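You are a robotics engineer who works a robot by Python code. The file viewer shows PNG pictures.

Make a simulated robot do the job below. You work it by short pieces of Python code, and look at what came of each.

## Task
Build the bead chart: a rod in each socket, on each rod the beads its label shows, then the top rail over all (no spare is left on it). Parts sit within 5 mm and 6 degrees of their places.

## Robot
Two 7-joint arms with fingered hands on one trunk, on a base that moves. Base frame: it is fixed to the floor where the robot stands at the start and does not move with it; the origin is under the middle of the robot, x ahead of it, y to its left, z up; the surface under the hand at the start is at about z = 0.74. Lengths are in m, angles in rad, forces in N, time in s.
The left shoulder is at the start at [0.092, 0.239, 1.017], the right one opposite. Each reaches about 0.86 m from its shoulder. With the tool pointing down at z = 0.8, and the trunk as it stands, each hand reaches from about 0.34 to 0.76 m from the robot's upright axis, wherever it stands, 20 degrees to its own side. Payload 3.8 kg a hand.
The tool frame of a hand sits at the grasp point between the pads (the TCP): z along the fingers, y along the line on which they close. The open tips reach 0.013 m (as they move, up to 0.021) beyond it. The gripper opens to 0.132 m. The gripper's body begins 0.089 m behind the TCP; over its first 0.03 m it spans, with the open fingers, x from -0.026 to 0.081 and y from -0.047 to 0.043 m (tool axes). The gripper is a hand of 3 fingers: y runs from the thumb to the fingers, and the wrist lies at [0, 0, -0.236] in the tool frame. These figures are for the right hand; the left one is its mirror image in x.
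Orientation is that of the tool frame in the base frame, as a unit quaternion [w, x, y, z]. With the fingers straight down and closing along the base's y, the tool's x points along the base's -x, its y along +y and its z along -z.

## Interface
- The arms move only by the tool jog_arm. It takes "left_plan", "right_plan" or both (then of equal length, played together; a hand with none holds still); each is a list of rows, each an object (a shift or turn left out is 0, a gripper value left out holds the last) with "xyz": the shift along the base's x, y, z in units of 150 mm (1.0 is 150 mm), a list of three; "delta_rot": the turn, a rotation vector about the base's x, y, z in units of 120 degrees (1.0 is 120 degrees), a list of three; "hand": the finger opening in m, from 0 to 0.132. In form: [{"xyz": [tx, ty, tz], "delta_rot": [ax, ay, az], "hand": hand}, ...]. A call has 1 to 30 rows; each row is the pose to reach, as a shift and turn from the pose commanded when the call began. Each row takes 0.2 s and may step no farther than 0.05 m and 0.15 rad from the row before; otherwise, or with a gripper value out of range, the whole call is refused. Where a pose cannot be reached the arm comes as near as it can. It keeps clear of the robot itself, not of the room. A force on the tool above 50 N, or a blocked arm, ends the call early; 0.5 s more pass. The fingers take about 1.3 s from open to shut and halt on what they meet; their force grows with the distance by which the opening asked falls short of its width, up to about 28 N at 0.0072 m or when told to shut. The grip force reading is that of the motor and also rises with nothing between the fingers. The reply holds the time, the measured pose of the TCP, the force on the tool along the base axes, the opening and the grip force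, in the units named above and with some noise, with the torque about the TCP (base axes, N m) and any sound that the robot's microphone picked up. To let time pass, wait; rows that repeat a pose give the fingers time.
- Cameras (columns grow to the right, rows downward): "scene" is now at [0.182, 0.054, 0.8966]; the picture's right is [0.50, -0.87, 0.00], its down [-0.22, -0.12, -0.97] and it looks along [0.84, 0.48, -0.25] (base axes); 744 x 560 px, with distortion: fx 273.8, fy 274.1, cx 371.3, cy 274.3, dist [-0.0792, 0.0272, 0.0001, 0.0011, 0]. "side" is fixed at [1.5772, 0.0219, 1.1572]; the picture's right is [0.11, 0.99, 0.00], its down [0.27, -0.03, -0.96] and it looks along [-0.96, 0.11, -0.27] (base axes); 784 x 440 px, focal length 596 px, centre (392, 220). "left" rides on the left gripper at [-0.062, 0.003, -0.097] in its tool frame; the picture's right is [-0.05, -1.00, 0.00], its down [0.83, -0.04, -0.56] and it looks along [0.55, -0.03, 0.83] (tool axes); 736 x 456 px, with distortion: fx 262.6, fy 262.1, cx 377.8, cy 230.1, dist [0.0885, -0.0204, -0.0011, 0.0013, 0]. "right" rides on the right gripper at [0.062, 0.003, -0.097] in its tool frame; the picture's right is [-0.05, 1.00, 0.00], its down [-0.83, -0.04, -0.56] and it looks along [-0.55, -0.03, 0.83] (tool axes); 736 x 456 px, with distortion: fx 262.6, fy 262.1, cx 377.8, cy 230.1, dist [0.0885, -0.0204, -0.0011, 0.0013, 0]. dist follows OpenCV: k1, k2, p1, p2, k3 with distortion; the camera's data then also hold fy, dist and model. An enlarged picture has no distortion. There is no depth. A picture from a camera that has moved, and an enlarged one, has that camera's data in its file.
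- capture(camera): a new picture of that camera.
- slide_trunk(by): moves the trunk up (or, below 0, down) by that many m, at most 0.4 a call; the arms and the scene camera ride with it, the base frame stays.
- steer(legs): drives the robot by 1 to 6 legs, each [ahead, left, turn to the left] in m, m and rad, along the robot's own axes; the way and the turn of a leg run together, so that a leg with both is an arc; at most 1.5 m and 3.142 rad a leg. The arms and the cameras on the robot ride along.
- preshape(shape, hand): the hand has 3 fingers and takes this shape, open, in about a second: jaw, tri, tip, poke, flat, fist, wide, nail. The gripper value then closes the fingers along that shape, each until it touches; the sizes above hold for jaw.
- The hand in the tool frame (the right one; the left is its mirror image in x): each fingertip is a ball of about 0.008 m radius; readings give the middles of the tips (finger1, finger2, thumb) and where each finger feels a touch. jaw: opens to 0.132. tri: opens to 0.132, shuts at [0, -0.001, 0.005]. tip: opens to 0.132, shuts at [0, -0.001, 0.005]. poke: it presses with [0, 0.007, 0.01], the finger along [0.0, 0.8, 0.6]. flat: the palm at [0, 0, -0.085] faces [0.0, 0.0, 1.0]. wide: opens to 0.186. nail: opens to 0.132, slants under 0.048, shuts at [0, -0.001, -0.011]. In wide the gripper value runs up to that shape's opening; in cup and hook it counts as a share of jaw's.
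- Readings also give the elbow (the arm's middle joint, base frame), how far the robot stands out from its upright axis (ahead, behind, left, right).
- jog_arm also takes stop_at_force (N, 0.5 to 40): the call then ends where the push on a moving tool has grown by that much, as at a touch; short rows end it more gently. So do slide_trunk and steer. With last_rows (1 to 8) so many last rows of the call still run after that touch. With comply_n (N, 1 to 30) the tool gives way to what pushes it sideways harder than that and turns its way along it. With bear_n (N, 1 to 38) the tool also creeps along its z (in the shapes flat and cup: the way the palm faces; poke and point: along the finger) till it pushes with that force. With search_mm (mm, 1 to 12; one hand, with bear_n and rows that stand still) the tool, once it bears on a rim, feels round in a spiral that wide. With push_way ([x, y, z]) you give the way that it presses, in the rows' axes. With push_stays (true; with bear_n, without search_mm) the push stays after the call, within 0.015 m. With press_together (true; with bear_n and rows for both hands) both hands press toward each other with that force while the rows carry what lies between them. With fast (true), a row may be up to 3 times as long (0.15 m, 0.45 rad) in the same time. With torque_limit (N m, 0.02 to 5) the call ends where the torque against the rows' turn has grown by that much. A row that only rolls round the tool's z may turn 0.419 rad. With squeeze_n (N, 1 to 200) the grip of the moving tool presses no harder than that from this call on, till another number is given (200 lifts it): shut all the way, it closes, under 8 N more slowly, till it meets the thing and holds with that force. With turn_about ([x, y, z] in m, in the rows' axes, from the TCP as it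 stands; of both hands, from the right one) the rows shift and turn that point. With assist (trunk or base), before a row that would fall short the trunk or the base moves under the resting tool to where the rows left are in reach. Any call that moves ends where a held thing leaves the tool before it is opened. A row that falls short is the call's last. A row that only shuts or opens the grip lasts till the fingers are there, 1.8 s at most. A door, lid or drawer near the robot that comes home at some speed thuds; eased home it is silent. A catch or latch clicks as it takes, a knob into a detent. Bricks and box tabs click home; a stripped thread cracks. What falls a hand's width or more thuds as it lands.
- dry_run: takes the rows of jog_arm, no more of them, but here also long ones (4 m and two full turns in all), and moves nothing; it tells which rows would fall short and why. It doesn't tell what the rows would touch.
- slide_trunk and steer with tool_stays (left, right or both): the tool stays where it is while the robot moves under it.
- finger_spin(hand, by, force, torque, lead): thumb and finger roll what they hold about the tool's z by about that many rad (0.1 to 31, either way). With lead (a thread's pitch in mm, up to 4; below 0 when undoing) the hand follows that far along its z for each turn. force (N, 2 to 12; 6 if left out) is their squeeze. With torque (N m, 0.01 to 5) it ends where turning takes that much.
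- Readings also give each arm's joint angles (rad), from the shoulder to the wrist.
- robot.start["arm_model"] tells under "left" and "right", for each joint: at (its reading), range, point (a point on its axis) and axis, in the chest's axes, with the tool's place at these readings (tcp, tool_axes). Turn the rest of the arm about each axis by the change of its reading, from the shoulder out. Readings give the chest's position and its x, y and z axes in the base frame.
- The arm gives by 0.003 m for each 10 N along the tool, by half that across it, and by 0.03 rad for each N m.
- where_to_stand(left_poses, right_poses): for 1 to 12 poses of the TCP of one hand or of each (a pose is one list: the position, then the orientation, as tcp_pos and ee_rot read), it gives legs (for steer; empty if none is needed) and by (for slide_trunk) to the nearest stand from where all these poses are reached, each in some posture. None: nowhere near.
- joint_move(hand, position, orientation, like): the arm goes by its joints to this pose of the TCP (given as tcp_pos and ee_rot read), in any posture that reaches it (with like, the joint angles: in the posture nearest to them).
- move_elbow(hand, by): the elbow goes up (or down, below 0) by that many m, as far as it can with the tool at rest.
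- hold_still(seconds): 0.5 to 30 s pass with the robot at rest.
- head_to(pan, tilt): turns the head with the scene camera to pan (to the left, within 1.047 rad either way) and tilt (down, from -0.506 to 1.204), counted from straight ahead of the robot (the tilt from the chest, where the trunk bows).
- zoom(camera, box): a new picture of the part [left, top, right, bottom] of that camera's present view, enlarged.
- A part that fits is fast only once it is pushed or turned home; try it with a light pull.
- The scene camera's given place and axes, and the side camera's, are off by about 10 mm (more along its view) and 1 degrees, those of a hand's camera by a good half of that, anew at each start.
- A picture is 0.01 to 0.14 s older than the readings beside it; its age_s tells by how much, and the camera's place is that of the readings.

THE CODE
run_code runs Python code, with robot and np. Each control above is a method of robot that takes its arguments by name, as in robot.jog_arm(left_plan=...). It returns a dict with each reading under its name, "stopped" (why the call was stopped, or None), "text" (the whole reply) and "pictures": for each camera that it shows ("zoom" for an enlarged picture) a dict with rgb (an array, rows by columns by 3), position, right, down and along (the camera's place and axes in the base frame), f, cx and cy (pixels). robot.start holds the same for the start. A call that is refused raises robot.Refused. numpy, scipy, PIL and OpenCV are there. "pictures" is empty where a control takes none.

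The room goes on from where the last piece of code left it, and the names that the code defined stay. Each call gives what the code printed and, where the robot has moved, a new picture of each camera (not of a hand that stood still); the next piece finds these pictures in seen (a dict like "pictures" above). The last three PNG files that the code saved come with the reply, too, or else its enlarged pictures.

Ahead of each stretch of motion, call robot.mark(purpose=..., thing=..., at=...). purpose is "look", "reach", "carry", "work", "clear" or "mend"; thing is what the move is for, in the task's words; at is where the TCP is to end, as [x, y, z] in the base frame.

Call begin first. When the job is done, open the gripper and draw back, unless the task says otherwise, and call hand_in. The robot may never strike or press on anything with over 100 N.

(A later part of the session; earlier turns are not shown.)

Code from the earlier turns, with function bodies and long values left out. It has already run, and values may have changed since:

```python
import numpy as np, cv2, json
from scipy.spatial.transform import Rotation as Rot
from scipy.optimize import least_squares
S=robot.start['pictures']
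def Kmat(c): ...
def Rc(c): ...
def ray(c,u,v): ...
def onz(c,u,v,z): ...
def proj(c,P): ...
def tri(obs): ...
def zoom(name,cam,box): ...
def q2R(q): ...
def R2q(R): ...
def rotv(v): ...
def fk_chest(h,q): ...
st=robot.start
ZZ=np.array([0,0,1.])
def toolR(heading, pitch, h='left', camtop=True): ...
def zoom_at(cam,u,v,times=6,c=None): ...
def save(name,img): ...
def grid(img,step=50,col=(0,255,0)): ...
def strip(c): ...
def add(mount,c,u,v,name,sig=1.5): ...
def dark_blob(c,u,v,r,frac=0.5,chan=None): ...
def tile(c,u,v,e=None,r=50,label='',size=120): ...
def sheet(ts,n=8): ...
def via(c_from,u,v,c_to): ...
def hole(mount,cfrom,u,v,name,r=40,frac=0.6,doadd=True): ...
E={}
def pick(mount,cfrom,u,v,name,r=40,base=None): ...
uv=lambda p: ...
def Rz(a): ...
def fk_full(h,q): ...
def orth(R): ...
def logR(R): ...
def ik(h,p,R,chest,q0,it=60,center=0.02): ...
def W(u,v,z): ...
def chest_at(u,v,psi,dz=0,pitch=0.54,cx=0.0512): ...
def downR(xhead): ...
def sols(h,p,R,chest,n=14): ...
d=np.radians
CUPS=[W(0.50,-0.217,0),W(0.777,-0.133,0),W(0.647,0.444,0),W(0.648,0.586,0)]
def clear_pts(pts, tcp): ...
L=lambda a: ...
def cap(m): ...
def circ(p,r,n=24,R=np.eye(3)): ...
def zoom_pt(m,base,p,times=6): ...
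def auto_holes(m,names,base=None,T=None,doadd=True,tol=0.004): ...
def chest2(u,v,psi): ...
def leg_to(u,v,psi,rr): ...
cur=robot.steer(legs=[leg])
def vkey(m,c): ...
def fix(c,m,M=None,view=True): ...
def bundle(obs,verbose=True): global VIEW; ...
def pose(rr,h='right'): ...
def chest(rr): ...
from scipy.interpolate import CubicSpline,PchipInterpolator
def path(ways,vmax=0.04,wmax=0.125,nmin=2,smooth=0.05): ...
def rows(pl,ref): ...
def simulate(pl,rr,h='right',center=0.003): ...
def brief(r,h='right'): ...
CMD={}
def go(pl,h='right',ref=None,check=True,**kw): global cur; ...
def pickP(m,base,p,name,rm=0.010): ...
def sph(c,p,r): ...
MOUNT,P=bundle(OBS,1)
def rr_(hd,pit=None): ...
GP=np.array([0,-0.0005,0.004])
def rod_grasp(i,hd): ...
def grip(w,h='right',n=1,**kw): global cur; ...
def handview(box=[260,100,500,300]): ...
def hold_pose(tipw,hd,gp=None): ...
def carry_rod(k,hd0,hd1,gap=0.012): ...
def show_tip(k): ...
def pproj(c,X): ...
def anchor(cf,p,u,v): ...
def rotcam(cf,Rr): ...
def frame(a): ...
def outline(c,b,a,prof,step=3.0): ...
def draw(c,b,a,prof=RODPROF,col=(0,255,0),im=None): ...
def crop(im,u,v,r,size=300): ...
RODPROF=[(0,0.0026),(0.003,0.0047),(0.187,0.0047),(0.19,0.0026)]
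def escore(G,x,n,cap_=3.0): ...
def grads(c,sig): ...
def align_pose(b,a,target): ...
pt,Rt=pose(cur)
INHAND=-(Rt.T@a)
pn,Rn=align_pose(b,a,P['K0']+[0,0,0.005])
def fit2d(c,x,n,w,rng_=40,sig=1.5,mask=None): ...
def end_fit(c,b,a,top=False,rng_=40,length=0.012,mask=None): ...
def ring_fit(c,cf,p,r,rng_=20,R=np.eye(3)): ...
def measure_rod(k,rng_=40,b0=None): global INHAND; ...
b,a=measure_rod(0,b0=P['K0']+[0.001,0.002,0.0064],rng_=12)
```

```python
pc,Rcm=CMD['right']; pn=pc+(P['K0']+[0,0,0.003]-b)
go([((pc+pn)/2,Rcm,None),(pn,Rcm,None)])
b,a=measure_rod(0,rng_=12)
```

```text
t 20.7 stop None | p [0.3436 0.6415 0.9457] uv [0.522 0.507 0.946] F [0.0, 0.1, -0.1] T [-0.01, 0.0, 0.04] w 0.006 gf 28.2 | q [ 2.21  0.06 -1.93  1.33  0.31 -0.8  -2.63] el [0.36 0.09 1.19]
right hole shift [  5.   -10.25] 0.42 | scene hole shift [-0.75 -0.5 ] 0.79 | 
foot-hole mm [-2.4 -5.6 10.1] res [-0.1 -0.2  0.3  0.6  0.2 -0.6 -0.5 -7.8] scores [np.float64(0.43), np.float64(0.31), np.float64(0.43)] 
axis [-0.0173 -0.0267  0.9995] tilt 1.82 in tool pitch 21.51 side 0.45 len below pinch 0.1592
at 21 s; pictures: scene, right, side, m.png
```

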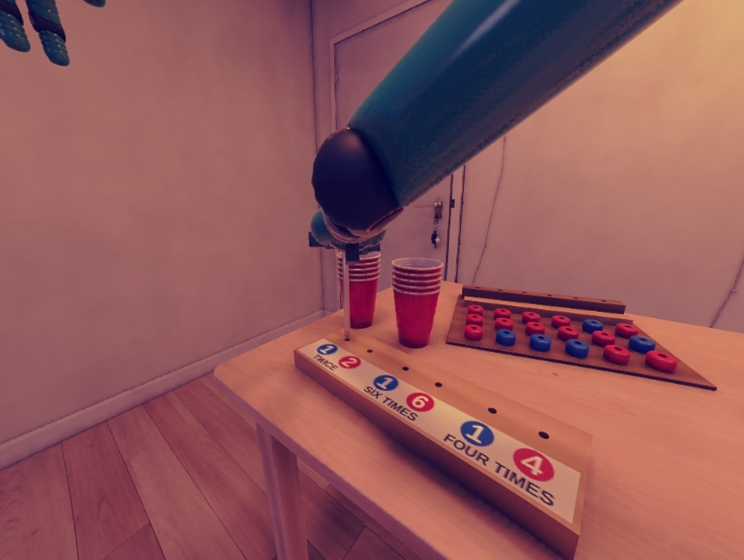

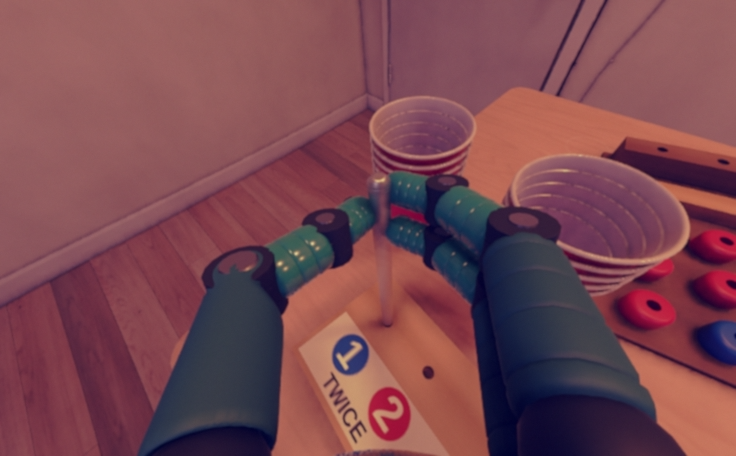

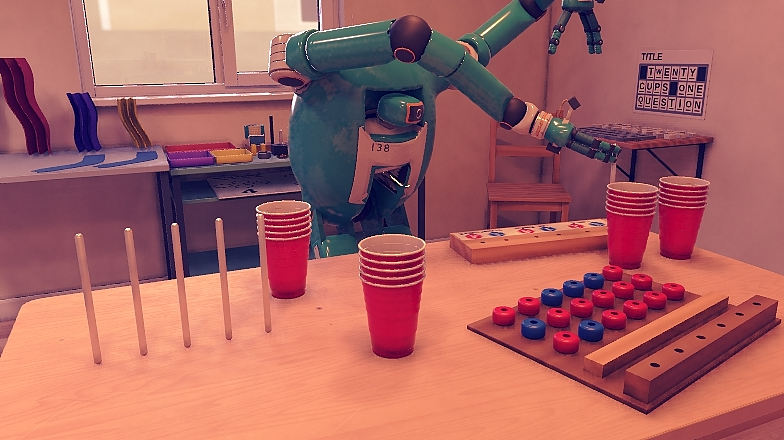

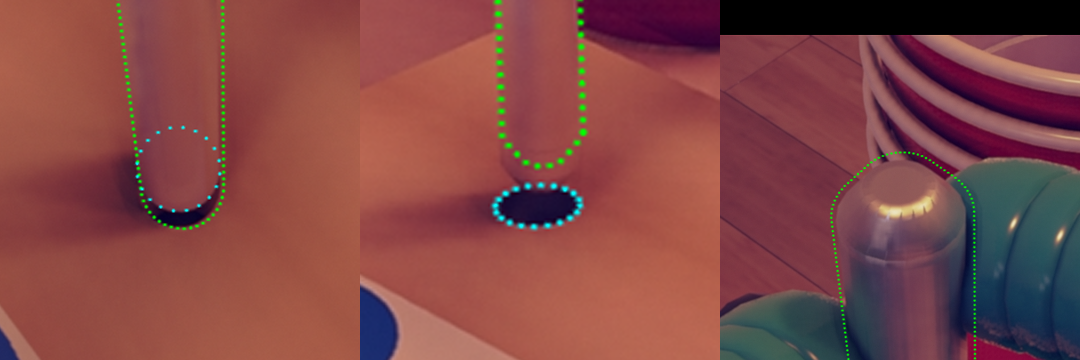

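```python
pc,Rcm=CMD['right']; fw=Rcm[:,2]*[1,1,0]; fw/=np.linalg.norm(fw)
z_start=pose(cur)[0][2]
pl=[(pc+fw*0.001-[0,0,0.0025*i],Rcm,None) for i in range(1,17)]
go(pl,stop_at_force=5)
print('down',z_start-pose(cur)[0][2]); print([l for l in cur['text'].split('\n') if not l.startswith(('left','chest','stands','trunk','robot','head'))])
for m in ('right','scene'):
    c,u,v=zoom_pt(m,cap(m),P['K0']+[0,0,0.008]); save('t_'+m,c['rgb'])
```

```text
t 24.1 stop stopped in row 14 (right hand): the force on the tool changed by as much as was asked; the commanded pose now lies on the row's line, as far along as the tool got | p [0.3432 0.6417 0.9173] uv [0.522 0.507 0.917] F [-0.6, -0.2, 1.3] T [-0.07, 0.01, -0.03] w 0.006 gf 27.7 | q [ 2.14  0.03 -1.95  1.28  0.25 -0.8  -2.6 ] el [0.36 0.1  1.16]
down 0.02839999999999998
['t: 24.1', 'right_tcp_pos: [0.3432, 0.6417, 0.9173]', 'right_ee_rot: [-0.297, 0.695, 0.43, 0.493]', 'right_wrist_force: [-0.6, -0.2, 1.3]', 'right_wrist_torque: [-0.07, 0.01, -0.03]', 'right_grip_width: 0.006', 'right_grip_force: 27.7', 'right_shape: jaw', 'right_fingertips: [[0.0121, 0.0098, 0.0053], [-0.0117, 0.0095, 0.0058], [0.0005, -0.0098, 0.003]]', 'right_touch: [[0.0111, 0.0053, 0.0028], [-0.0112, 0.0042, 0.0059], [-0.0007, -0.0039, 0.004]]', 'right_joint angles: [2.143, 0.026, -1.951, 1.283, 0.25, -0.798, -2.604]', 'right_elbow: [0.3071, 0.2055, 1.164]', "right joints allow a turn about the tool's z of: [3.84, -1.222]", "stopped in row 14 (right hand): the force on the tool changed by as much as was asked; the commanded pose now lies on the row's line, as far along as the tool got"]
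at 24 s; pictures: scene, right, side, t_right.png, t_scene.png
```

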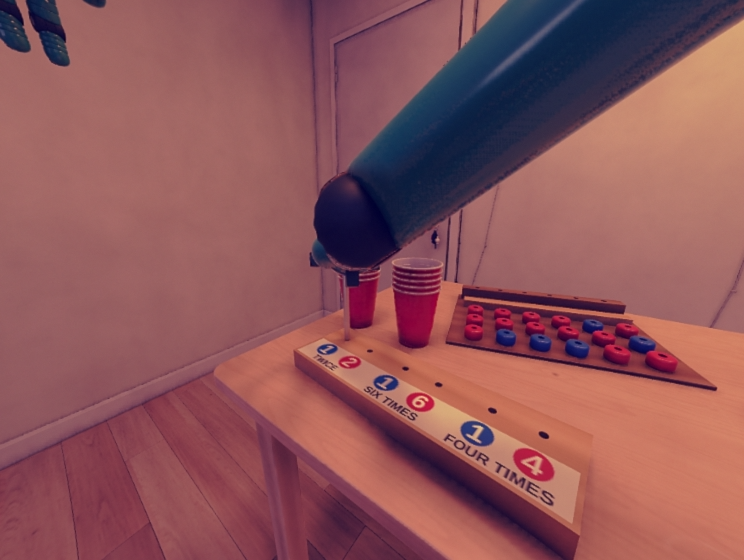

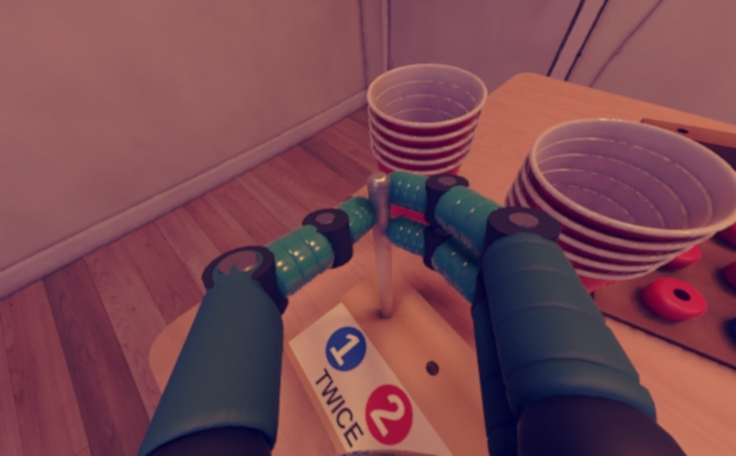

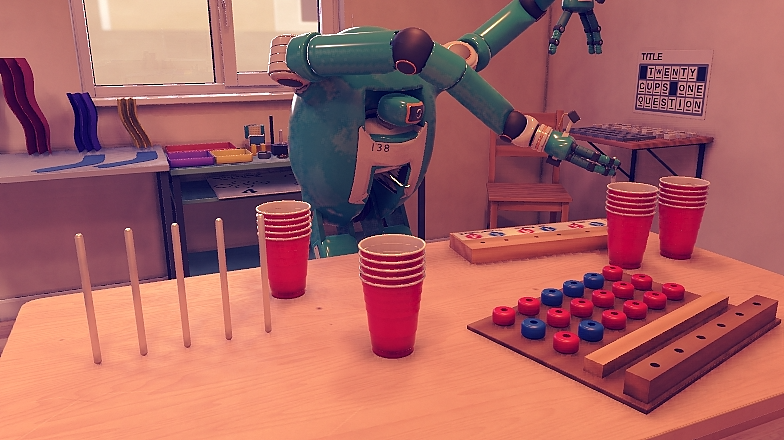

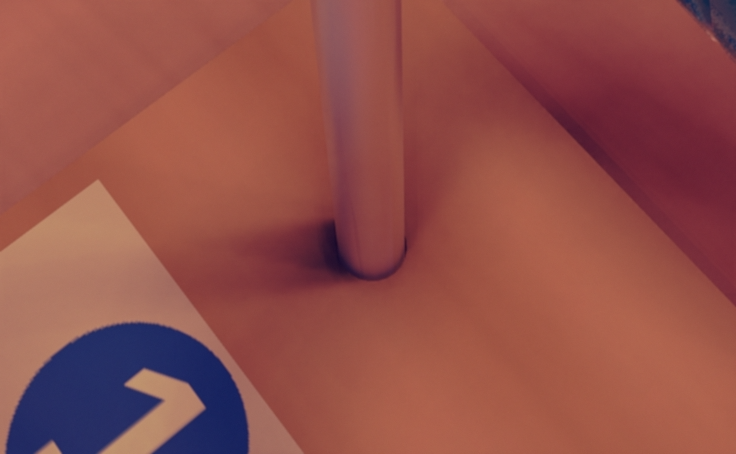

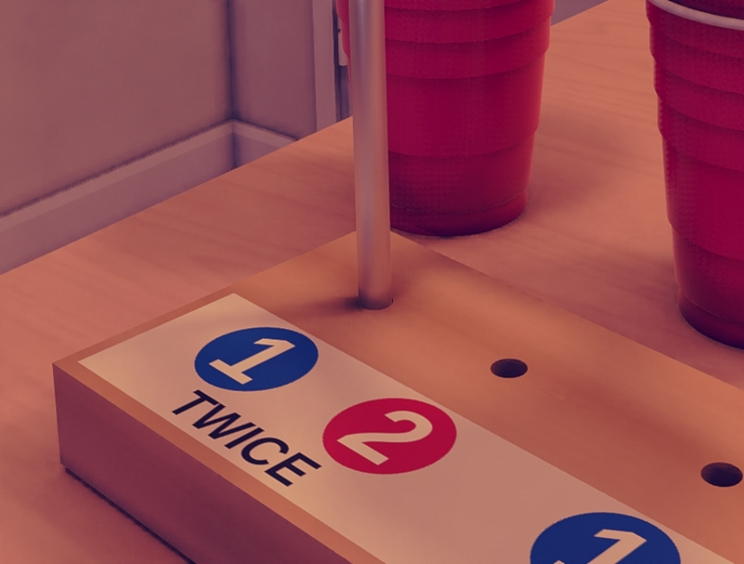

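```python
T=[]
for i in (2,3,4,5):
    c,e=E['l',i]; cf,_=anchor(fix(c,'left'),P[f'K{i}'],e['u'],e['v'])
    im=np.clip(c['rgb'].astype(float)*2.0,0,255).astype(np.uint8)
    big=crop(im,e['u'],e['v'],50,300); k=3.0
    for dep,col in ((0.020,(0,255,0)),(0.026,(255,255,0)),(0.032,(0,255,255))):
        for p_ in (pproj(cf,circ(P[f'K{i}']-[0,0,dep],0.0052,40))-[e['u'],e['v']])*k+150: cv2.circle(big,(int(p_[0]*16),int(p_[1]*16)),12,col,-1,cv2.LINE_AA,4)
    T.append(big)
save('a',np.hstack(T))
```

```text
at 24 s; pictures: a.png
```

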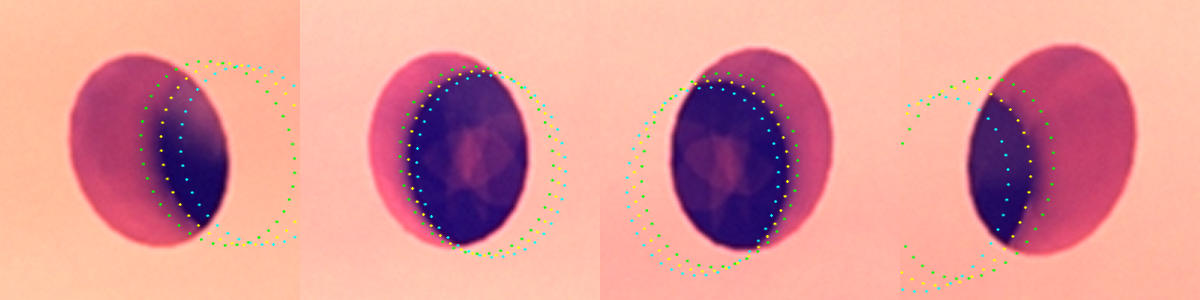

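```python
def extra(r): print('   ',[l for l in r['text'].split('\n') if not l.startswith(('t:','left','chest','stands','trunk','robot','head','right_tcp','right_ee','right_wrist','right_grip','right_shape','right_finger','right_joint','right_elbow','right joints'))])
def press(f,n=4,way=(0,0,-1),**kw):
    global cur
    cur=robot.jog_arm(right_plan=[{'xyz':[0,0,0]}]*n,bear_n=f,push_way=list(way),**kw); CMD['right']=None; brief(cur); extra(cur); return cur
robot.mark(purpose='work',thing='rod',at=L(pose(cur)[0]))
press(14)
cur=robot.jog_arm(right_plan=[{'xyz':[0,0,0.001*i/0.15]} for i in (1,2,3,4)]+[{'xyz':[0,0,0.004/0.15]}],stop_at_force=20); brief(cur); extra(cur)
```

```text
t 25.1 stop None | p [0.343  0.6435 0.9161] uv [0.522 0.509 0.916] F [-1.1, 0.1, 13.5] T [-0.02, -0.02, 0.0] w 0.006 gf 27.5 | q [ 2.13  0.02 -1.95  1.27  0.23 -0.8  -2.6 ] el [0.35 0.1  1.16]
    ['right_mean force: [-0.25, -0.28, 9.54]', 'right_touch: [[0.0112, 0.0047, 0.0029], [-0.0106, 0.0054, 0.0058], [0.0005, -0.0047, 0.0043]]']
t 26.3 stop None | p [0.3436 0.6429 0.9173] uv [0.523 0.508 0.917] F [-0.3, 0.7, 6.3] T [-0.02, 0.02, -0.04] w 0.0064 gf 28.2 | q [ 2.14  0.02 -1.95  1.28  0.24 -0.8  -2.6 ] el [0.36 0.1  1.16]
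    ['right_touch: [[0.0106, 0.0048, 0.0021], [-0.0115, 0.0061, 0.006], [0.0003, -0.0035, 0.0035]]']
at 26 s; pictures: scene, side
```

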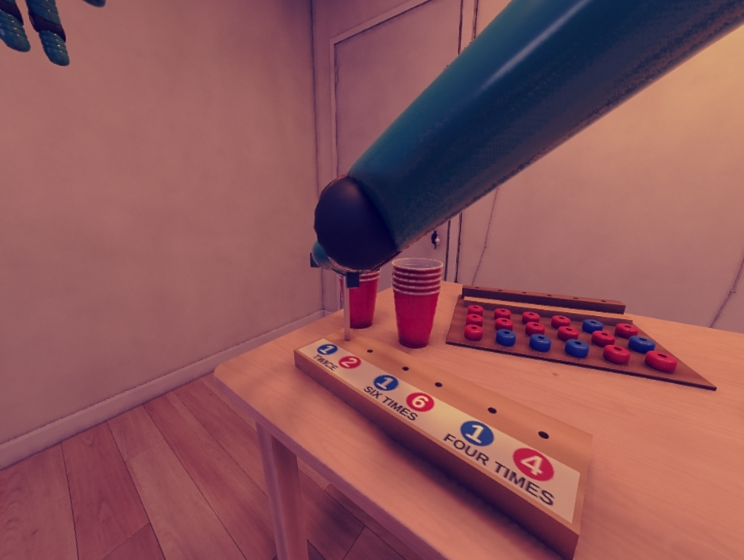

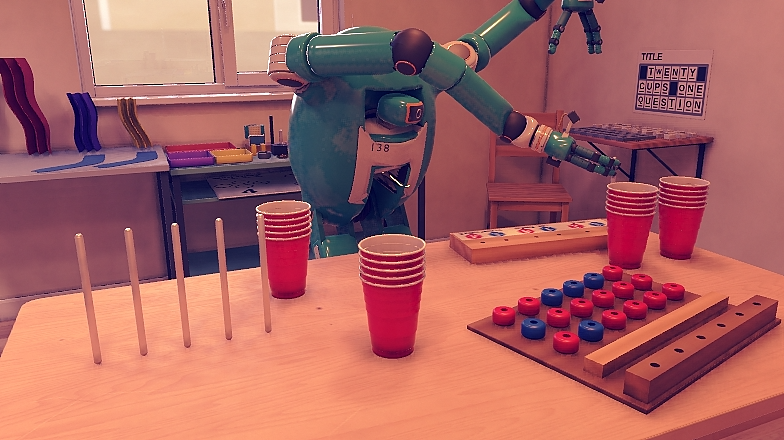

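```python
cur=robot.jog_arm(right_plan=[{'xyz':[0,0,z/0.15]} for z in (0.002,0.004,0.0055,0.0055,0.0055)]); brief(cur); extra(cur)
```

```text
t 28.0 stop None | p [0.3436 0.6428 0.918 ] uv [0.523 0.508 0.918] F [0.1, 0.8, -1.1] T [-0.08, 0.02, 0.01] w 0.0064 gf 27.8 | q [ 2.15  0.03 -1.95  1.29  0.26 -0.8  -2.61] el [0.35 0.1  1.17]
    ['right_mean force: [-0.17, -0.14, -0.34]', 'right_touch: [[0.0105, 0.0045, 0.0014], [-0.0107, 0.0049, 0.0056], [0.0003, -0.004, 0.0037]]']
at 28 s; pictures: scene, side
```

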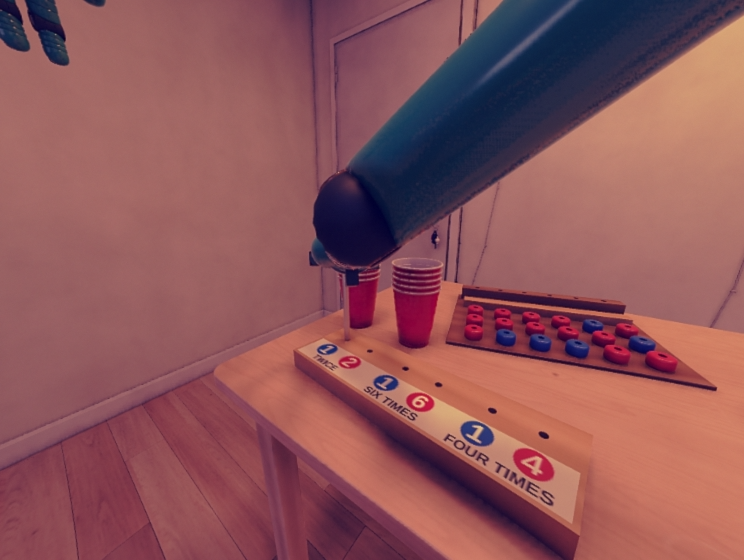

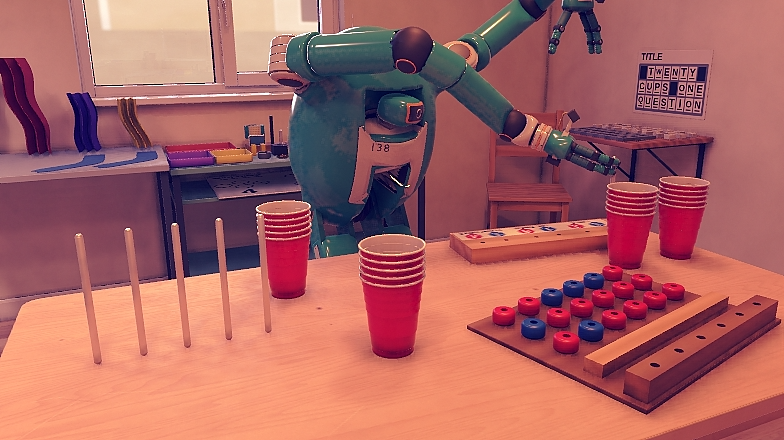

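```python
c0=S['right']; Rt0=q2R(st['right_ee_rot']); pt0=np.array(st['right_tcp_pos']); cf=fix(c0,'right')
def tool_on_x(u,v,x):
    o,dv=ray(cf,u,v); o=Rt0.T@(o-pt0); dv=Rt0.T@dv; return o+dv*(x-o[0])/dv[0]
for w,lst in ((0.132,[(589,180),(620,234),(206,227),(172,281)]),(0.036,[(487,181),(570,222),(290,222),(200,269)]),(0.029,[(481,181),(562,223),(296,219),(210,267)]),(0.006,[(446,182),(524,220),(324,217),(238,262)])):
    print(w,[tool_on_x(u,v,x).round(3) for (u,v),x in zip(lst,(0.021,0.022,0.011,0.012))])
```

```text
0.132 [array([ 0.021,  0.069, -0.021]), array([ 0.022,  0.056, -0.053]), array([ 0.011, -0.063, -0.022]), array([ 0.012, -0.056, -0.051])]
0.036 [array([ 0.021,  0.039, -0.017]), array([ 0.022,  0.049, -0.047]), array([ 0.011, -0.033, -0.021]), array([ 0.012, -0.051, -0.046])]
0.029 [array([ 0.021,  0.037, -0.016]), array([ 0.022,  0.047, -0.047]), array([ 0.011, -0.031, -0.019]), array([ 0.012, -0.048, -0.046])]
0.006 [array([ 0.021,  0.025, -0.015]), array([ 0.022,  0.039, -0.045]), array([ 0.011, -0.021, -0.019]), array([ 0.012, -0.041, -0.044])]
at 28 s; pictures: none, as the robot has not moved
```

```python
def hand_spheres(w):
    ws=[0.006,0.036,0.07,0.132]; I=lambda v:np.interp(w,ws,v); out=[]
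    def link(a,b,r,n=4):
        for s in np.linspace(0,1,n): out.append(np.r_[np.array(a)*(1-s)+np.array(b)*s,r])
    for x in (0.012,-0.012):
        t=[x,w/2+0.008,0.005]; dp=[x,I([0.025,0.039,0.051,0.069]),I([-0.014,-0.016,-0.018,-0.02])]; pp=[x,I([0.039,0.049,0.055,0.056]),I([-0.045,-0.047,-0.049,-0.053])]
        link(t,dp,0.008,3); link(dp,pp,0.0115); link(pp,[x,0.028,-0.089],0.013)
    t=[0,-w/2-0.009,0.004]; dp=[0,-I([0.021,0.033,0.045,0.063]),-0.019]; pp=[0,-I([0.041,0.051,0.056,0.056]),-0.046]
    link(t,dp,0.0085,3); link(dp,pp,0.012); link(pp,[0,-0.028,-0.089],0.0135)
    for y in (-0.022,0,0.022): link([0,y,-0.112],[0,y*0.5,-0.14],0.026,2)
    for y in (-0.03,-0.01,0.01,0.03):
        for x in (-0.013,0.013): out.append([x,y,-0.101,0.013])
    link([0,0,-0.16],[0,0,-0.185],0.032,2); link([0,0,-0.215],[0,0,-0.236],0.046,2)
    link([-0.038,0,-0.113],[-0.038,0,-0.138],0.009,3); link([0.066,0.002,-0.103],[0.076,0.002,-0.118],0.014,2); link([0.03,0,-0.12],[0.055,0,-0.11],0.009,3)
    return np.array(out)
# obstacles: upright cylinders name -> (xy, radius, top z)
OB={f'cup{i}':(c[:2],0.049,0.902) for i,c in enumerate(CUPS)}
for i in range(1,6): OB[f'R{i}']=(P[f'RT{i}'][:2],0.005,0.931)
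OB['K0']=(P['K0'][:2],0.006,0.94)
def clearance(pl,skip=(),w0=0.03,verbose=True):
    best={}
    for j in range(len(pl)):
        for f in (0.33,0.67,1.0):
            p1,R1,g=pl[j]; pa,Ra,_=pl[max(j-1,0)]; p=pa+(p1-pa)*f; R=rotv(logR(R1@Ra.T)*f)@Ra
            hs=hand_spheres(w0 if g is None else g); X=p+hs[:,:3]@R.T
            for n,(xy,r,zt_) in OB.items():
                if n in skip: continue
                dd=np.hypot(np.maximum(np.linalg.norm(X[:,:2]-xy,axis=1)-r,0),np.maximum(X[:,2]-zt_,0))-hs[:,3]
                if n not in best or dd.min()<best[n][0]: best[n]=(round(float(dd.min()),4),j)
    out=sorted(best.items(),key=lambda kv:kv[1][0])[:4]
    if verbose: print('clear',out)
    return out[0][1][0]
HD_R=[-38,-52,-26,-28,-32,-36]; HD_K=[45,45,45,45,45,45]
def to_rod(i):
    pc,Rcm=pose(cur); pg,Rg=rod_grasp(i,HD_R[i]); a=uv(pc); fw=Rcm[:,2]*[1,1,0]; fw/=np.linalg.norm(fw)
    ways=[(pc,Rcm,0.03),(pc-fw*0.012+[0,0,0.045],Rcm,0.03)]
    if a[1]>0.35: ways.append((W(a[0]+0.035,a[1]-0.17,0.985),rr_(30),0.03))
    ways+=[(W(0.615,-0.02,0.985),rr_(-5),0.03)]
    if i>=3: ways.append((W(0.605,uv(pg)[1]+0.13,0.975),rr_(HD_R[i]*0.8),0.03))
    ways+=[(pg-Rg[:,2]*0.04+[0,0,0.018],Rg,0.03),(pg,Rg,0.03)]
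    return path(ways,vmax=0.042,wmax=0.12),pg,Rg
pl,pg,Rg=to_rod(1); print(len(pl)); clearance(pl); simulate(pl,cur)
print(robot.dry_run(right_plan=rows(pl,pose(cur)))['text'])
```

```text
25
clear [('K0', (0.0075, 0)), ('cup0', (0.0095, 24)), ('R1', (0.0099, 24)), ('R2', (0.0322, 24))]
0 [0.52 0.51 0.93] [ 2.17  0.04 -1.95  1.31  0.27 -0.8  -2.6 ] e0 m0.40 c0.13 [0.36 0.1  1.17]
3 [0.53 0.43 0.98] [ 2.28  0.26 -1.95  1.66  0.27 -1.01 -2.52] e0 m0.48 c0.17 [0.37 0.05 1.23]
6 [0.56 0.31 0.98] [ 2.25  0.47 -2.01  1.91  0.21 -1.26 -2.43] e0 m0.55 c0.20 [ 0.39 -0.02  1.24]
9 [0.59 0.19 0.98] [ 2.21  0.7  -2.08  2.1   0.17 -1.39 -2.4 ] e0 m0.41 c0.20 [ 0.4  -0.09  1.24]
12 [0.61 0.07 0.98] [ 2.18  0.94 -2.14  2.21  0.14 -1.46 -2.41] e0 m0.30 c0.20 [ 0.38 -0.17  1.24]
15 [ 0.62 -0.05  0.98] [ 2.12  1.15 -2.14  2.23  0.18 -1.53 -2.44] e0 m0.28 c0.13 [ 0.36 -0.24  1.23]
18 [ 0.61 -0.13  0.97] [ 2.02  1.18 -2.06  2.15  0.35 -1.72 -2.41] e0 m0.28 c0.10 [ 0.36 -0.25  1.21]
21 [ 0.61 -0.22  0.95] [ 1.92  1.19 -2.01  1.94  0.49 -1.8  -2.36] e0 m0.21 c0.05 [ 0.36 -0.26  1.19]
24 [ 0.65 -0.29  0.91] [ 1.79  1.2  -2.    1.72  0.42 -1.62 -2.38] e0 m0.39 c0.00 [ 0.35 -0.27  1.16]
every row is in reach
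right fingertips at the last pose, as now bent (base frame): [[0.702, -0.087, 0.92], [0.697, -0.084, 0.896], [0.71, -0.068, 0.908]]
at 28 s; pictures: scene, side
```

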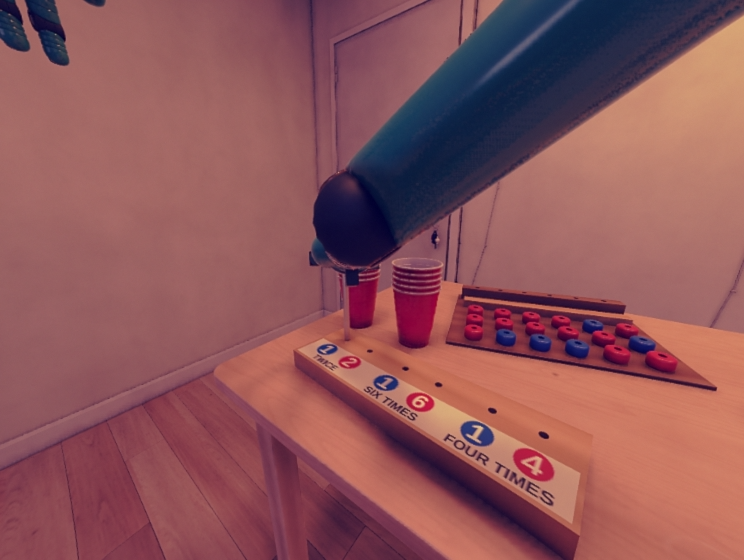

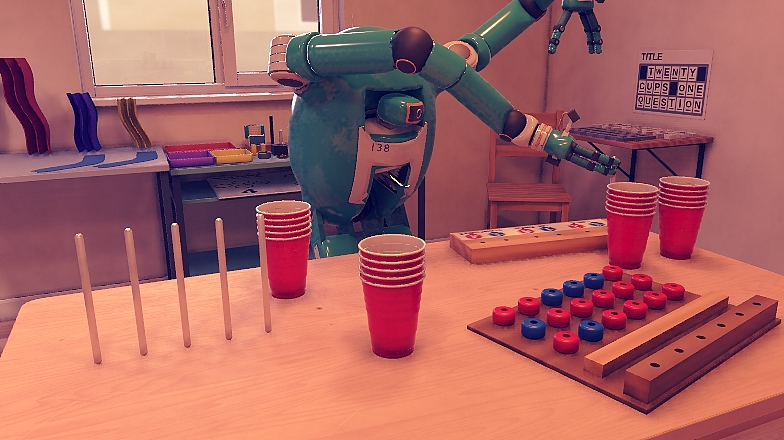

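```python
def path(ways,vmax=0.04,wmax=0.125,nmin=2,rin=2.0,rout=2.0):
    ps=np.array([w[0] for w in ways]); N=len(ways)
    seg=[max(np.linalg.norm(ps[i+1]-ps[i])/vmax,np.linalg.norm(logR(ways[i+1][1]@ways[i][1].T))/wmax,0.3) for i in range(N-1)]
    s=np.r_[0,np.cumsum(seg)]; tot=s[-1]
    qs=[Rot.from_matrix(w[1]).as_quat() for w in ways]
    for i in range(1,N):
        if qs[i]@qs[i-1]<0: qs[i]=-qs[i]
    fp=PchipInterpolator(s,ps); fq=PchipInterpolator(s,np.array(qs)); gs=[w[2] for w in ways]
    ss=np.linspace(0,tot,400); pp=fp(ss); RR=Rot.from_quat(fq(ss))
    ds=np.maximum(np.linalg.norm(np.diff(pp,axis=0),axis=1)/vmax,(RR[1:]*RR[:-1].inv()).magnitude()/wmax)+1e-7
    a=np.r_[0,np.cumsum(ds)]; A=a[-1]
    n=nmin
    while True:
        t=np.linspace(0,n,n*20+1); vel=np.minimum(1,np.minimum(t/rin,(n-t)/rout)); cum=np.r_[0,np.cumsum((vel[1:]+vel[:-1])/2)]/20
        if cum[-1]>=A: break
        n+=1
    cum*=A/cum[-1]; out=[]
    for k in range(1,n+1):
        sk=np.interp(cum[k*20],a,ss)
        out.append((fp(sk),Rot.from_quat(fq(sk)).as_matrix(),None if gs[0] is None else float(np.interp(sk,s,gs))))
    return out
def release_rod():
    pc,Rcm=pose(cur); fw=Rcm[:,2]*[1,1,0]; fw/=np.linalg.norm(fw); pe=pc-fw*0.014+[0,0,0.048]
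    robot.mark(purpose='clear',thing='rod',at=L(pe)); CMD['right']=None
    go([(pc,Rcm,0.03)]+path([(pc,Rcm,0.03),(pe,Rcm,0.03)],vmax=0.025,rin=2,rout=1),ref=(pc,Rcm))
def to_rod(i):
    pc,Rcm=CMD['right']; pg,Rg=rod_grasp(i,HD_R[i]); a=uv(pc)
    ways=[(pc,Rcm,0.03)]
    if a[1]>0.35: ways.append((W(a[0]+0.04,a[1]-0.17,0.985),rr_(30),0.03))
    ways+=[(W(0.615,-0.02,0.985),rr_(-5),0.03)]
    if i>=3: ways.append((W(0.605,uv(pg)[1]+0.13,0.975),rr_(HD_R[i]*0.8),0.03))
    ways+=[(pg-Rg[:,2]*0.04+[0,0,0.018],Rg,0.03),(pg,Rg,0.03)]
    return path(ways,vmax=0.044,wmax=0.125,rout=5),pg,Rg
def check_rod(i,pg,Rg):
    pt,Rt=pose(cur); print('err',((pt-pg)*1000).round(1),logR(Rt@Rg.T),'rod in tool',(Rt.T@(P[f'RT{i}']-[0,0,0.022]-pt)*1000).round(1))
    c=robot.zoom(camera='right',box=[260,100,500,300])['pictures']['zoom']; cf=fix(c,'right'); im=c['rgb'].copy()
    cv2.polylines(im,[np.int32(proj(cf,circ(P[f'RT{i}'],0.0026))*16)],True,(0,255,255),1,cv2.LINE_AA,4)
    cv2.polylines(im,[np.int32(proj(cf,circ(pt+Rt@GP+[0,0,0.022],0.0026))*16)],True,(0,255,0),1,cv2.LINE_AA,4); save('a',im)
release_rod()
pl,pg,Rg=to_rod(1); print(len(pl)); assert clearance(pl)>0.006
robot.mark(purpose='reach',thing='rod',at=L(pg)); go(pl); check_rod(1,pg,Rg)
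```

```text
t 30.2 stop None | p [0.3345 0.6307 0.9644] uv [0.51  0.499 0.964] F [0.7, 0.3, -0.2] T [0.04, 0.0, -0.02] w 0.0285 gf 0.1 | q [ 2.26  0.1  -1.92  1.43  0.34 -0.83 -2.62] el [0.36 0.09 1.21]
24
clear [('cup0', (0.0095, 23)), ('R1', (0.0099, 23)), ('K0', (0.0238, 0)), ('R2', (0.0322, 23))]
t 35.3 stop None | p [ 0.7021 -0.075   0.9079] uv [ 0.646 -0.285  0.908] F [0.2, -0.1, 1.0] T [0.0, 0.0, -0.02] w 0.0285 gf 0.0 | q [ 1.9   1.14 -2.18  1.7   0.51 -1.57 -2.28] el [ 0.36 -0.25  1.18]
err [-0.3  0.3 -1.5] [ 0.0042  0.0009 -0.0065] rod in tool [ 1.6 -0.5  4. ]
at 35 s; pictures: scene, right, side, a.png
```

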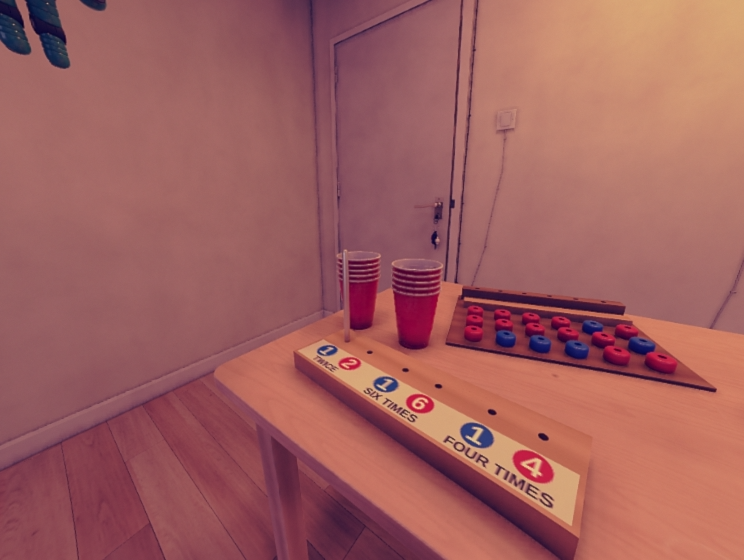

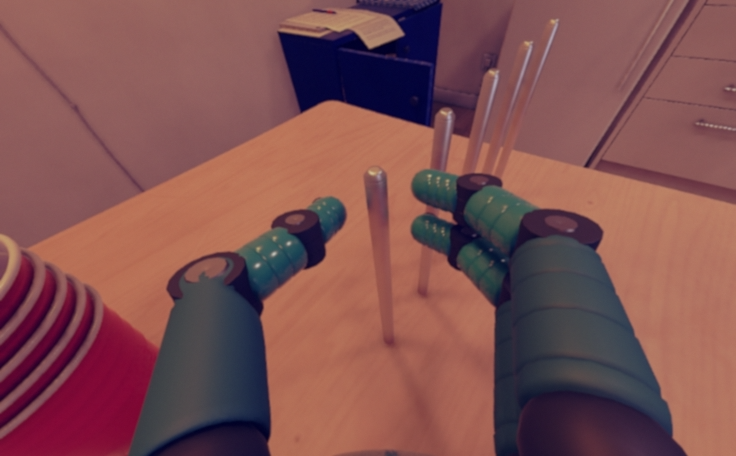

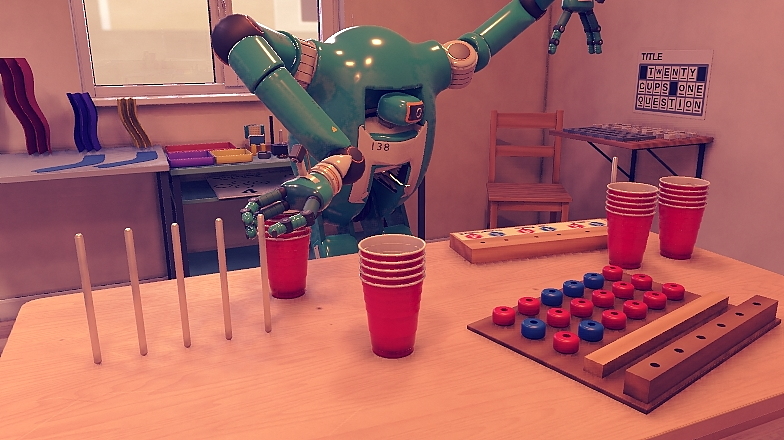

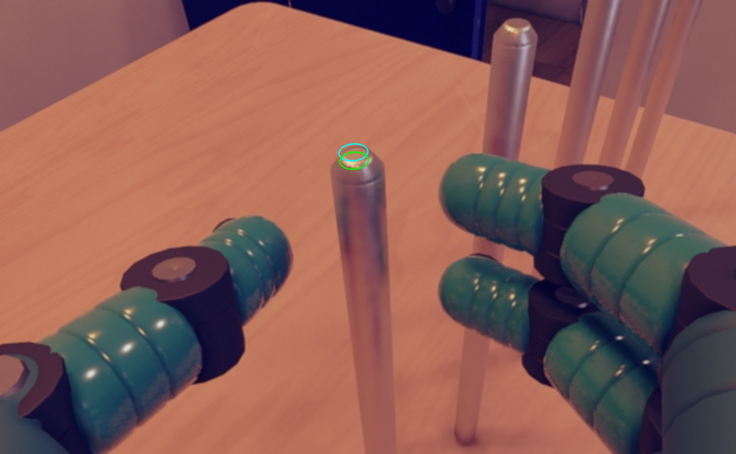

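```python
def carry_rod(k,hd0,hd1,gap=0.011,pit=20.0):
    pc,Rcm=CMD['right']; Re=rr_(hd1,pit); pe=P[f'K{k}']+[0,0,gap+0.168]-Re@GP
    a=uv(pc); b=uv(pe); ways=[(pc,Rcm,None),(pc+[0,0,0.03],Rcm,None)]
    if a[1]<-0.33: ways.append((W(0.648,-0.22,0.975),rr_(0.5*(hd0-10),16),None))
    ways+=[(W(0.635,-0.02,0.98),rr_(0,18),None)]
    if b[1]>0.3: ways.append((W(b[0]+0.03,b[1]-0.13,0.982),rr_(hd1-10,pit),None))
    ways+=[(pe+[0,0,0.018],Re,None),(pe,Re,None)]
    return path(ways,vmax=0.044,wmax=0.125,rin=3,rout=4),pe,Re
def fetch(i,k):
    global INHAND
    robot.mark(purpose='reach',thing='rod',at=L(CMD['right'][0])); grip(0.0); OB.pop(f'R{i}',None)
    assert 0.003<cur['right_grip_width']<0.009 and len(cur.get('right_touch',[]))==3
    pl,pe,Re=carry_rod(k,HD_R[i],HD_K[k]); print(len(pl)); assert clearance(pl,w0=0.006)>0.005
    robot.mark(purpose='carry',thing='rod',at=L(pe-[0,0,0.037])); go(pl)
    INHAND=np.array([-np.cos(d(20)),0,np.sin(d(20))])
    return measure_rod(k,rng_=40)
b,a=fetch(1,1)
```

```text
t 36.9 stop None | p [ 0.7019 -0.0747  0.9081] uv [ 0.646 -0.285  0.908] F [0.3, 0.3, 1.2] T [-0.02, 0.01, 0.03] w 0.0045 gf 28.2 | q [ 1.91  1.14 -2.18  1.7   0.51 -1.57 -2.28] el [ 0.36 -0.25  1.18]
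   tips [[0.012, 0.0109, 0.0055], [-0.0112, 0.0112, 0.0052], [0.0001, -0.0092, 0.0031]] ['right_touch: [[0.011, 0.0053, 0.0041], [-0.011, 0.0051, 0.0073], [0.0005, -0.0026, 0.0036]]']
24
clear [('cup0', (0.0158, 0)), ('K0', (0.0366, 23)), ('R2', (0.0372, 0)), ('cup2', (0.0751, 23))]
t 42.0 stop None | p [0.3528 0.5896 0.9552] uv [0.515 0.454 0.955] F [0.4, -0.4, -0.5] T [0.03, -0.01, 0.0] w 0.0039 gf 28.3 | q [ 2.2   0.24 -1.89  1.59  0.26 -0.9  -2.64] el [0.38 0.05 1.2 ]
right hole shift [ 9.   -1.75] 0.85 | scene hole shift [-0.5  -0.75] 0.86 | code33:40: RuntimeWarning: invalid value encountered in sqrt
  b_=x[:3]; a_=np.r_[x[3:],np.sqrt(1-x[3:]@x[3:])]; pin=Rt.T@(b_+a_*((g-b_)@a_)-pt)

foot-hole mm [ -2.7 -11.   23.8] res [  0.6  -0.1  -4.5   0.5  -0.4  -0.5   2.  -10.7] scores [np.float64(0.18), np.float64(0.22), np.float64(0.22)] 
axis [-0.0164 -0.0027  0.9999] tilt 0.95 in tool pitch 20.92 side -0.53 len below pinch 0.155
at 42 s; pictures: scene, right, side, m.png
```

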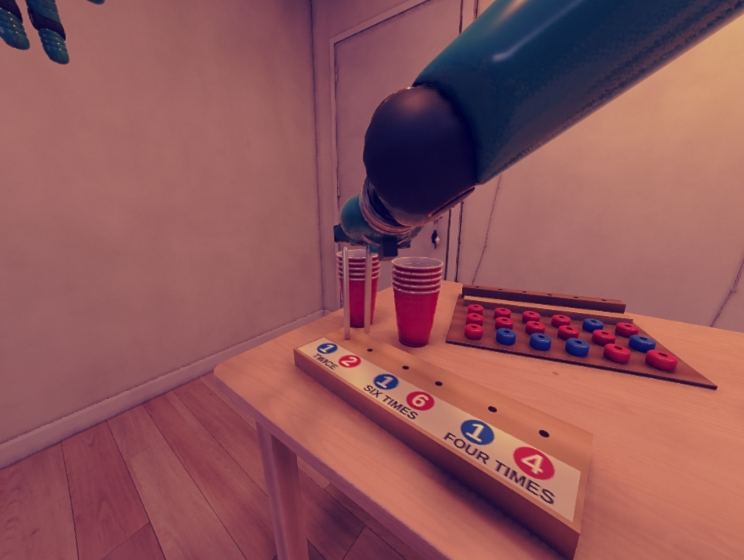

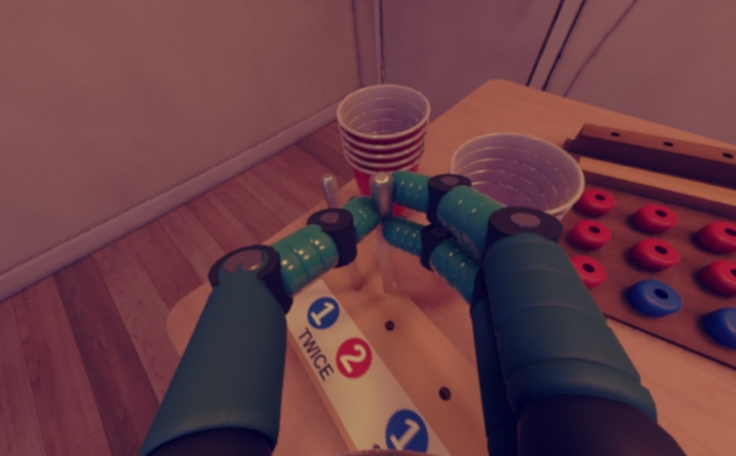

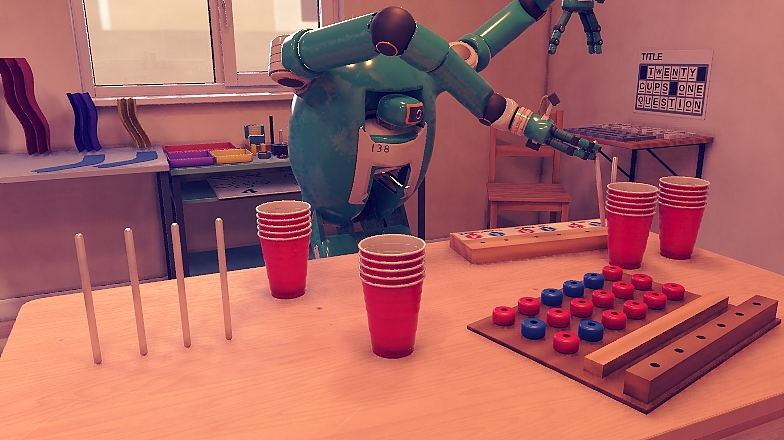

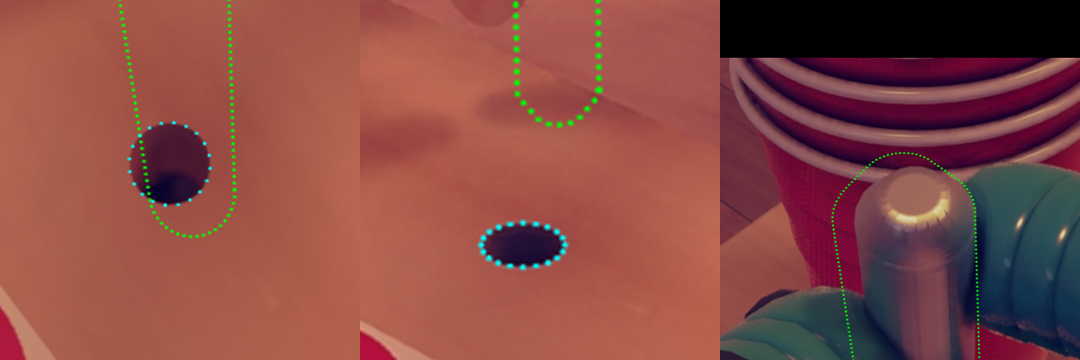

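```python
b0,er=tri([(fix(seen['right'],'right'),386,289),(fix(seen['scene'],'scene'),367,331)]); print(b0-P['K1'],er,cur['right_touch'],cur['right_fingertips'])
b,a=measure_rod(1,rng_=24,b0=b0)
save('a',robot.zoom(camera='side',box=[530,120,700,240])['pictures']['zoom']['rgb'])
save('b',robot.zoom(camera='right',box=[270,150,520,340])['pictures']['zoom']['rgb'])
```

```text
[0.0139 0.0275 0.0192] [2.3164037680140445e-05, 2.3164037680136935e-05] [[0.0108, 0.0068, 0.0039], [-0.0083, 0.0069, 0.0125], [0.0012, -0.0031, 0.0051]] [[0.012, 0.0109, 0.0055], [-0.0116, 0.0077, 0.0043], [-0.0004, -0.0083, 0.0028]]
right hole shift [ 9.   -1.75] 0.85 | scene hole shift [-0.5  -0.75] 0.86 | 
foot-hole mm [14.4 27.7 15.7] res [ 0.   0.2 -0.1 -0.4 -0.4  0.5  1.7  2. ] scores [np.float64(0.62), np.float64(0.64), np.float64(0.35)] 
axis [-0.0822 -0.1618  0.9834] tilt 10.45 in tool pitch 30.8 side 0.32 len below pinch 0.1663
at 42 s; pictures: m.png, a.png, b.png
```

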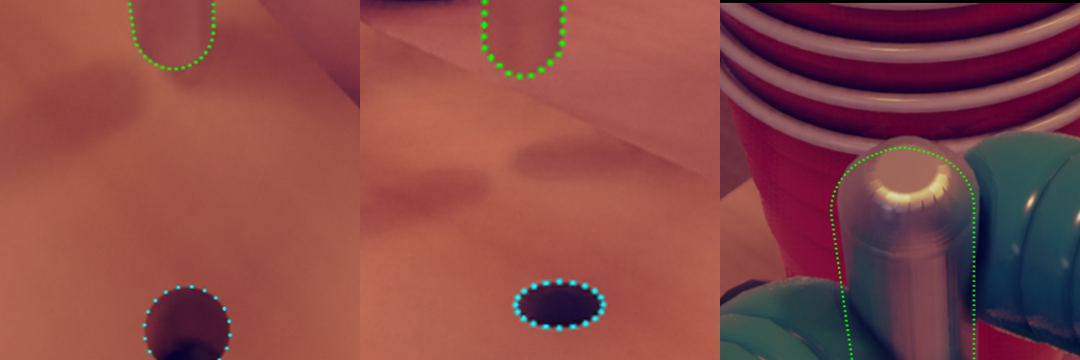

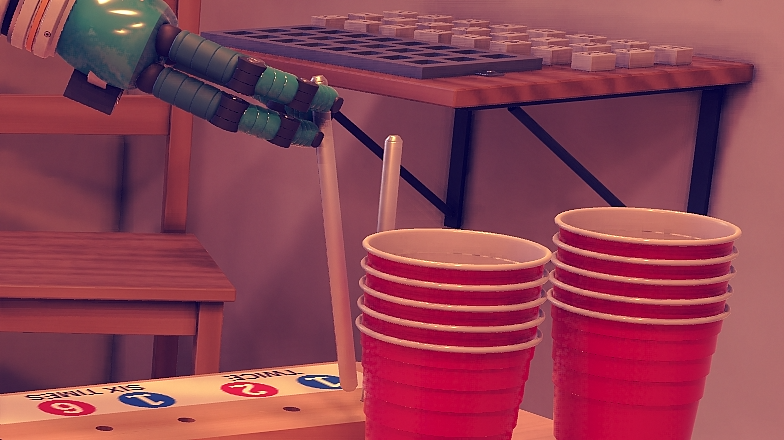

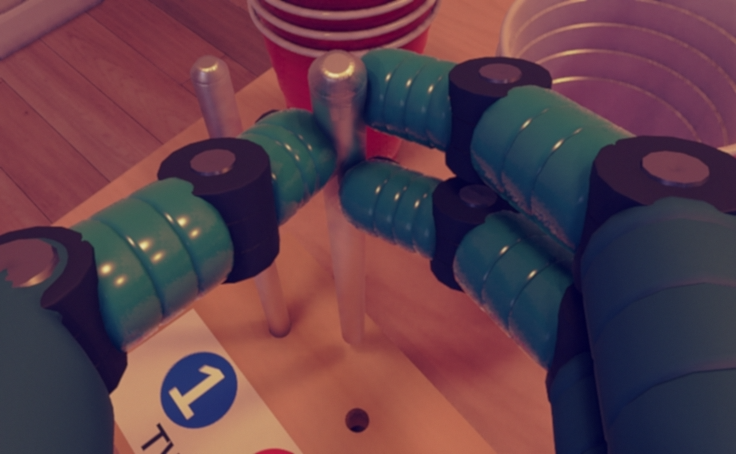

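```python
pn,Rn=align_pose(b,a,P['K1']+[0,0,0.008])
pl=path([(*CMD['right'],None),(pn,Rn,None)],vmax=0.015,wmax=0.08); print(len(pl)); clearance(pl,w0=0.006)
go(pl); print(cur['right_touch'],cur['right_fingertips'])
b,a=measure_rod(1,rng_=24)
```

```text
5
clear [('K0', (0.0362, 3)), ('cup2', (0.0751, 0)), ('cup3', (0.1321, 4)), ('cup0', (0.457, 0))]
t 43.6 stop None | p [0.354  0.5879 0.9508] uv [0.516 0.452 0.951] F [-1.0, 0.7, -1.7] T [0.01, 0.04, -0.02] w 0.004 gf 28.2 | q [ 2.37  0.18 -2.02  1.53  0.56 -0.68 -2.64] el [0.35 0.07 1.26]
[[0.0108, 0.0075, 0.0049], [-0.0089, 0.006, 0.0118], [0.001, -0.0032, 0.0051]] [[0.012, 0.0109, 0.0055], [-0.0116, 0.0077, 0.0043], [-0.0004, -0.0083, 0.0028]]
right hole shift [5.5 7.5] 0.54 | scene hole shift [-1.25  0.75] 0.86 | 
foot-hole mm [2.7 1.5 8.3] res [-0.3 -0.1  0.4  0.3 -0.4 -0.4  1.1 -1.6] scores [np.float64(0.51), np.float64(0.77), np.float64(0.37)] 
axis [-0.0206 -0.0373  0.9991] tilt 2.44 in tool pitch 32.9 side 0.05 len below pinch 0.1656
at 44 s; pictures: scene, right, side, m.png
```

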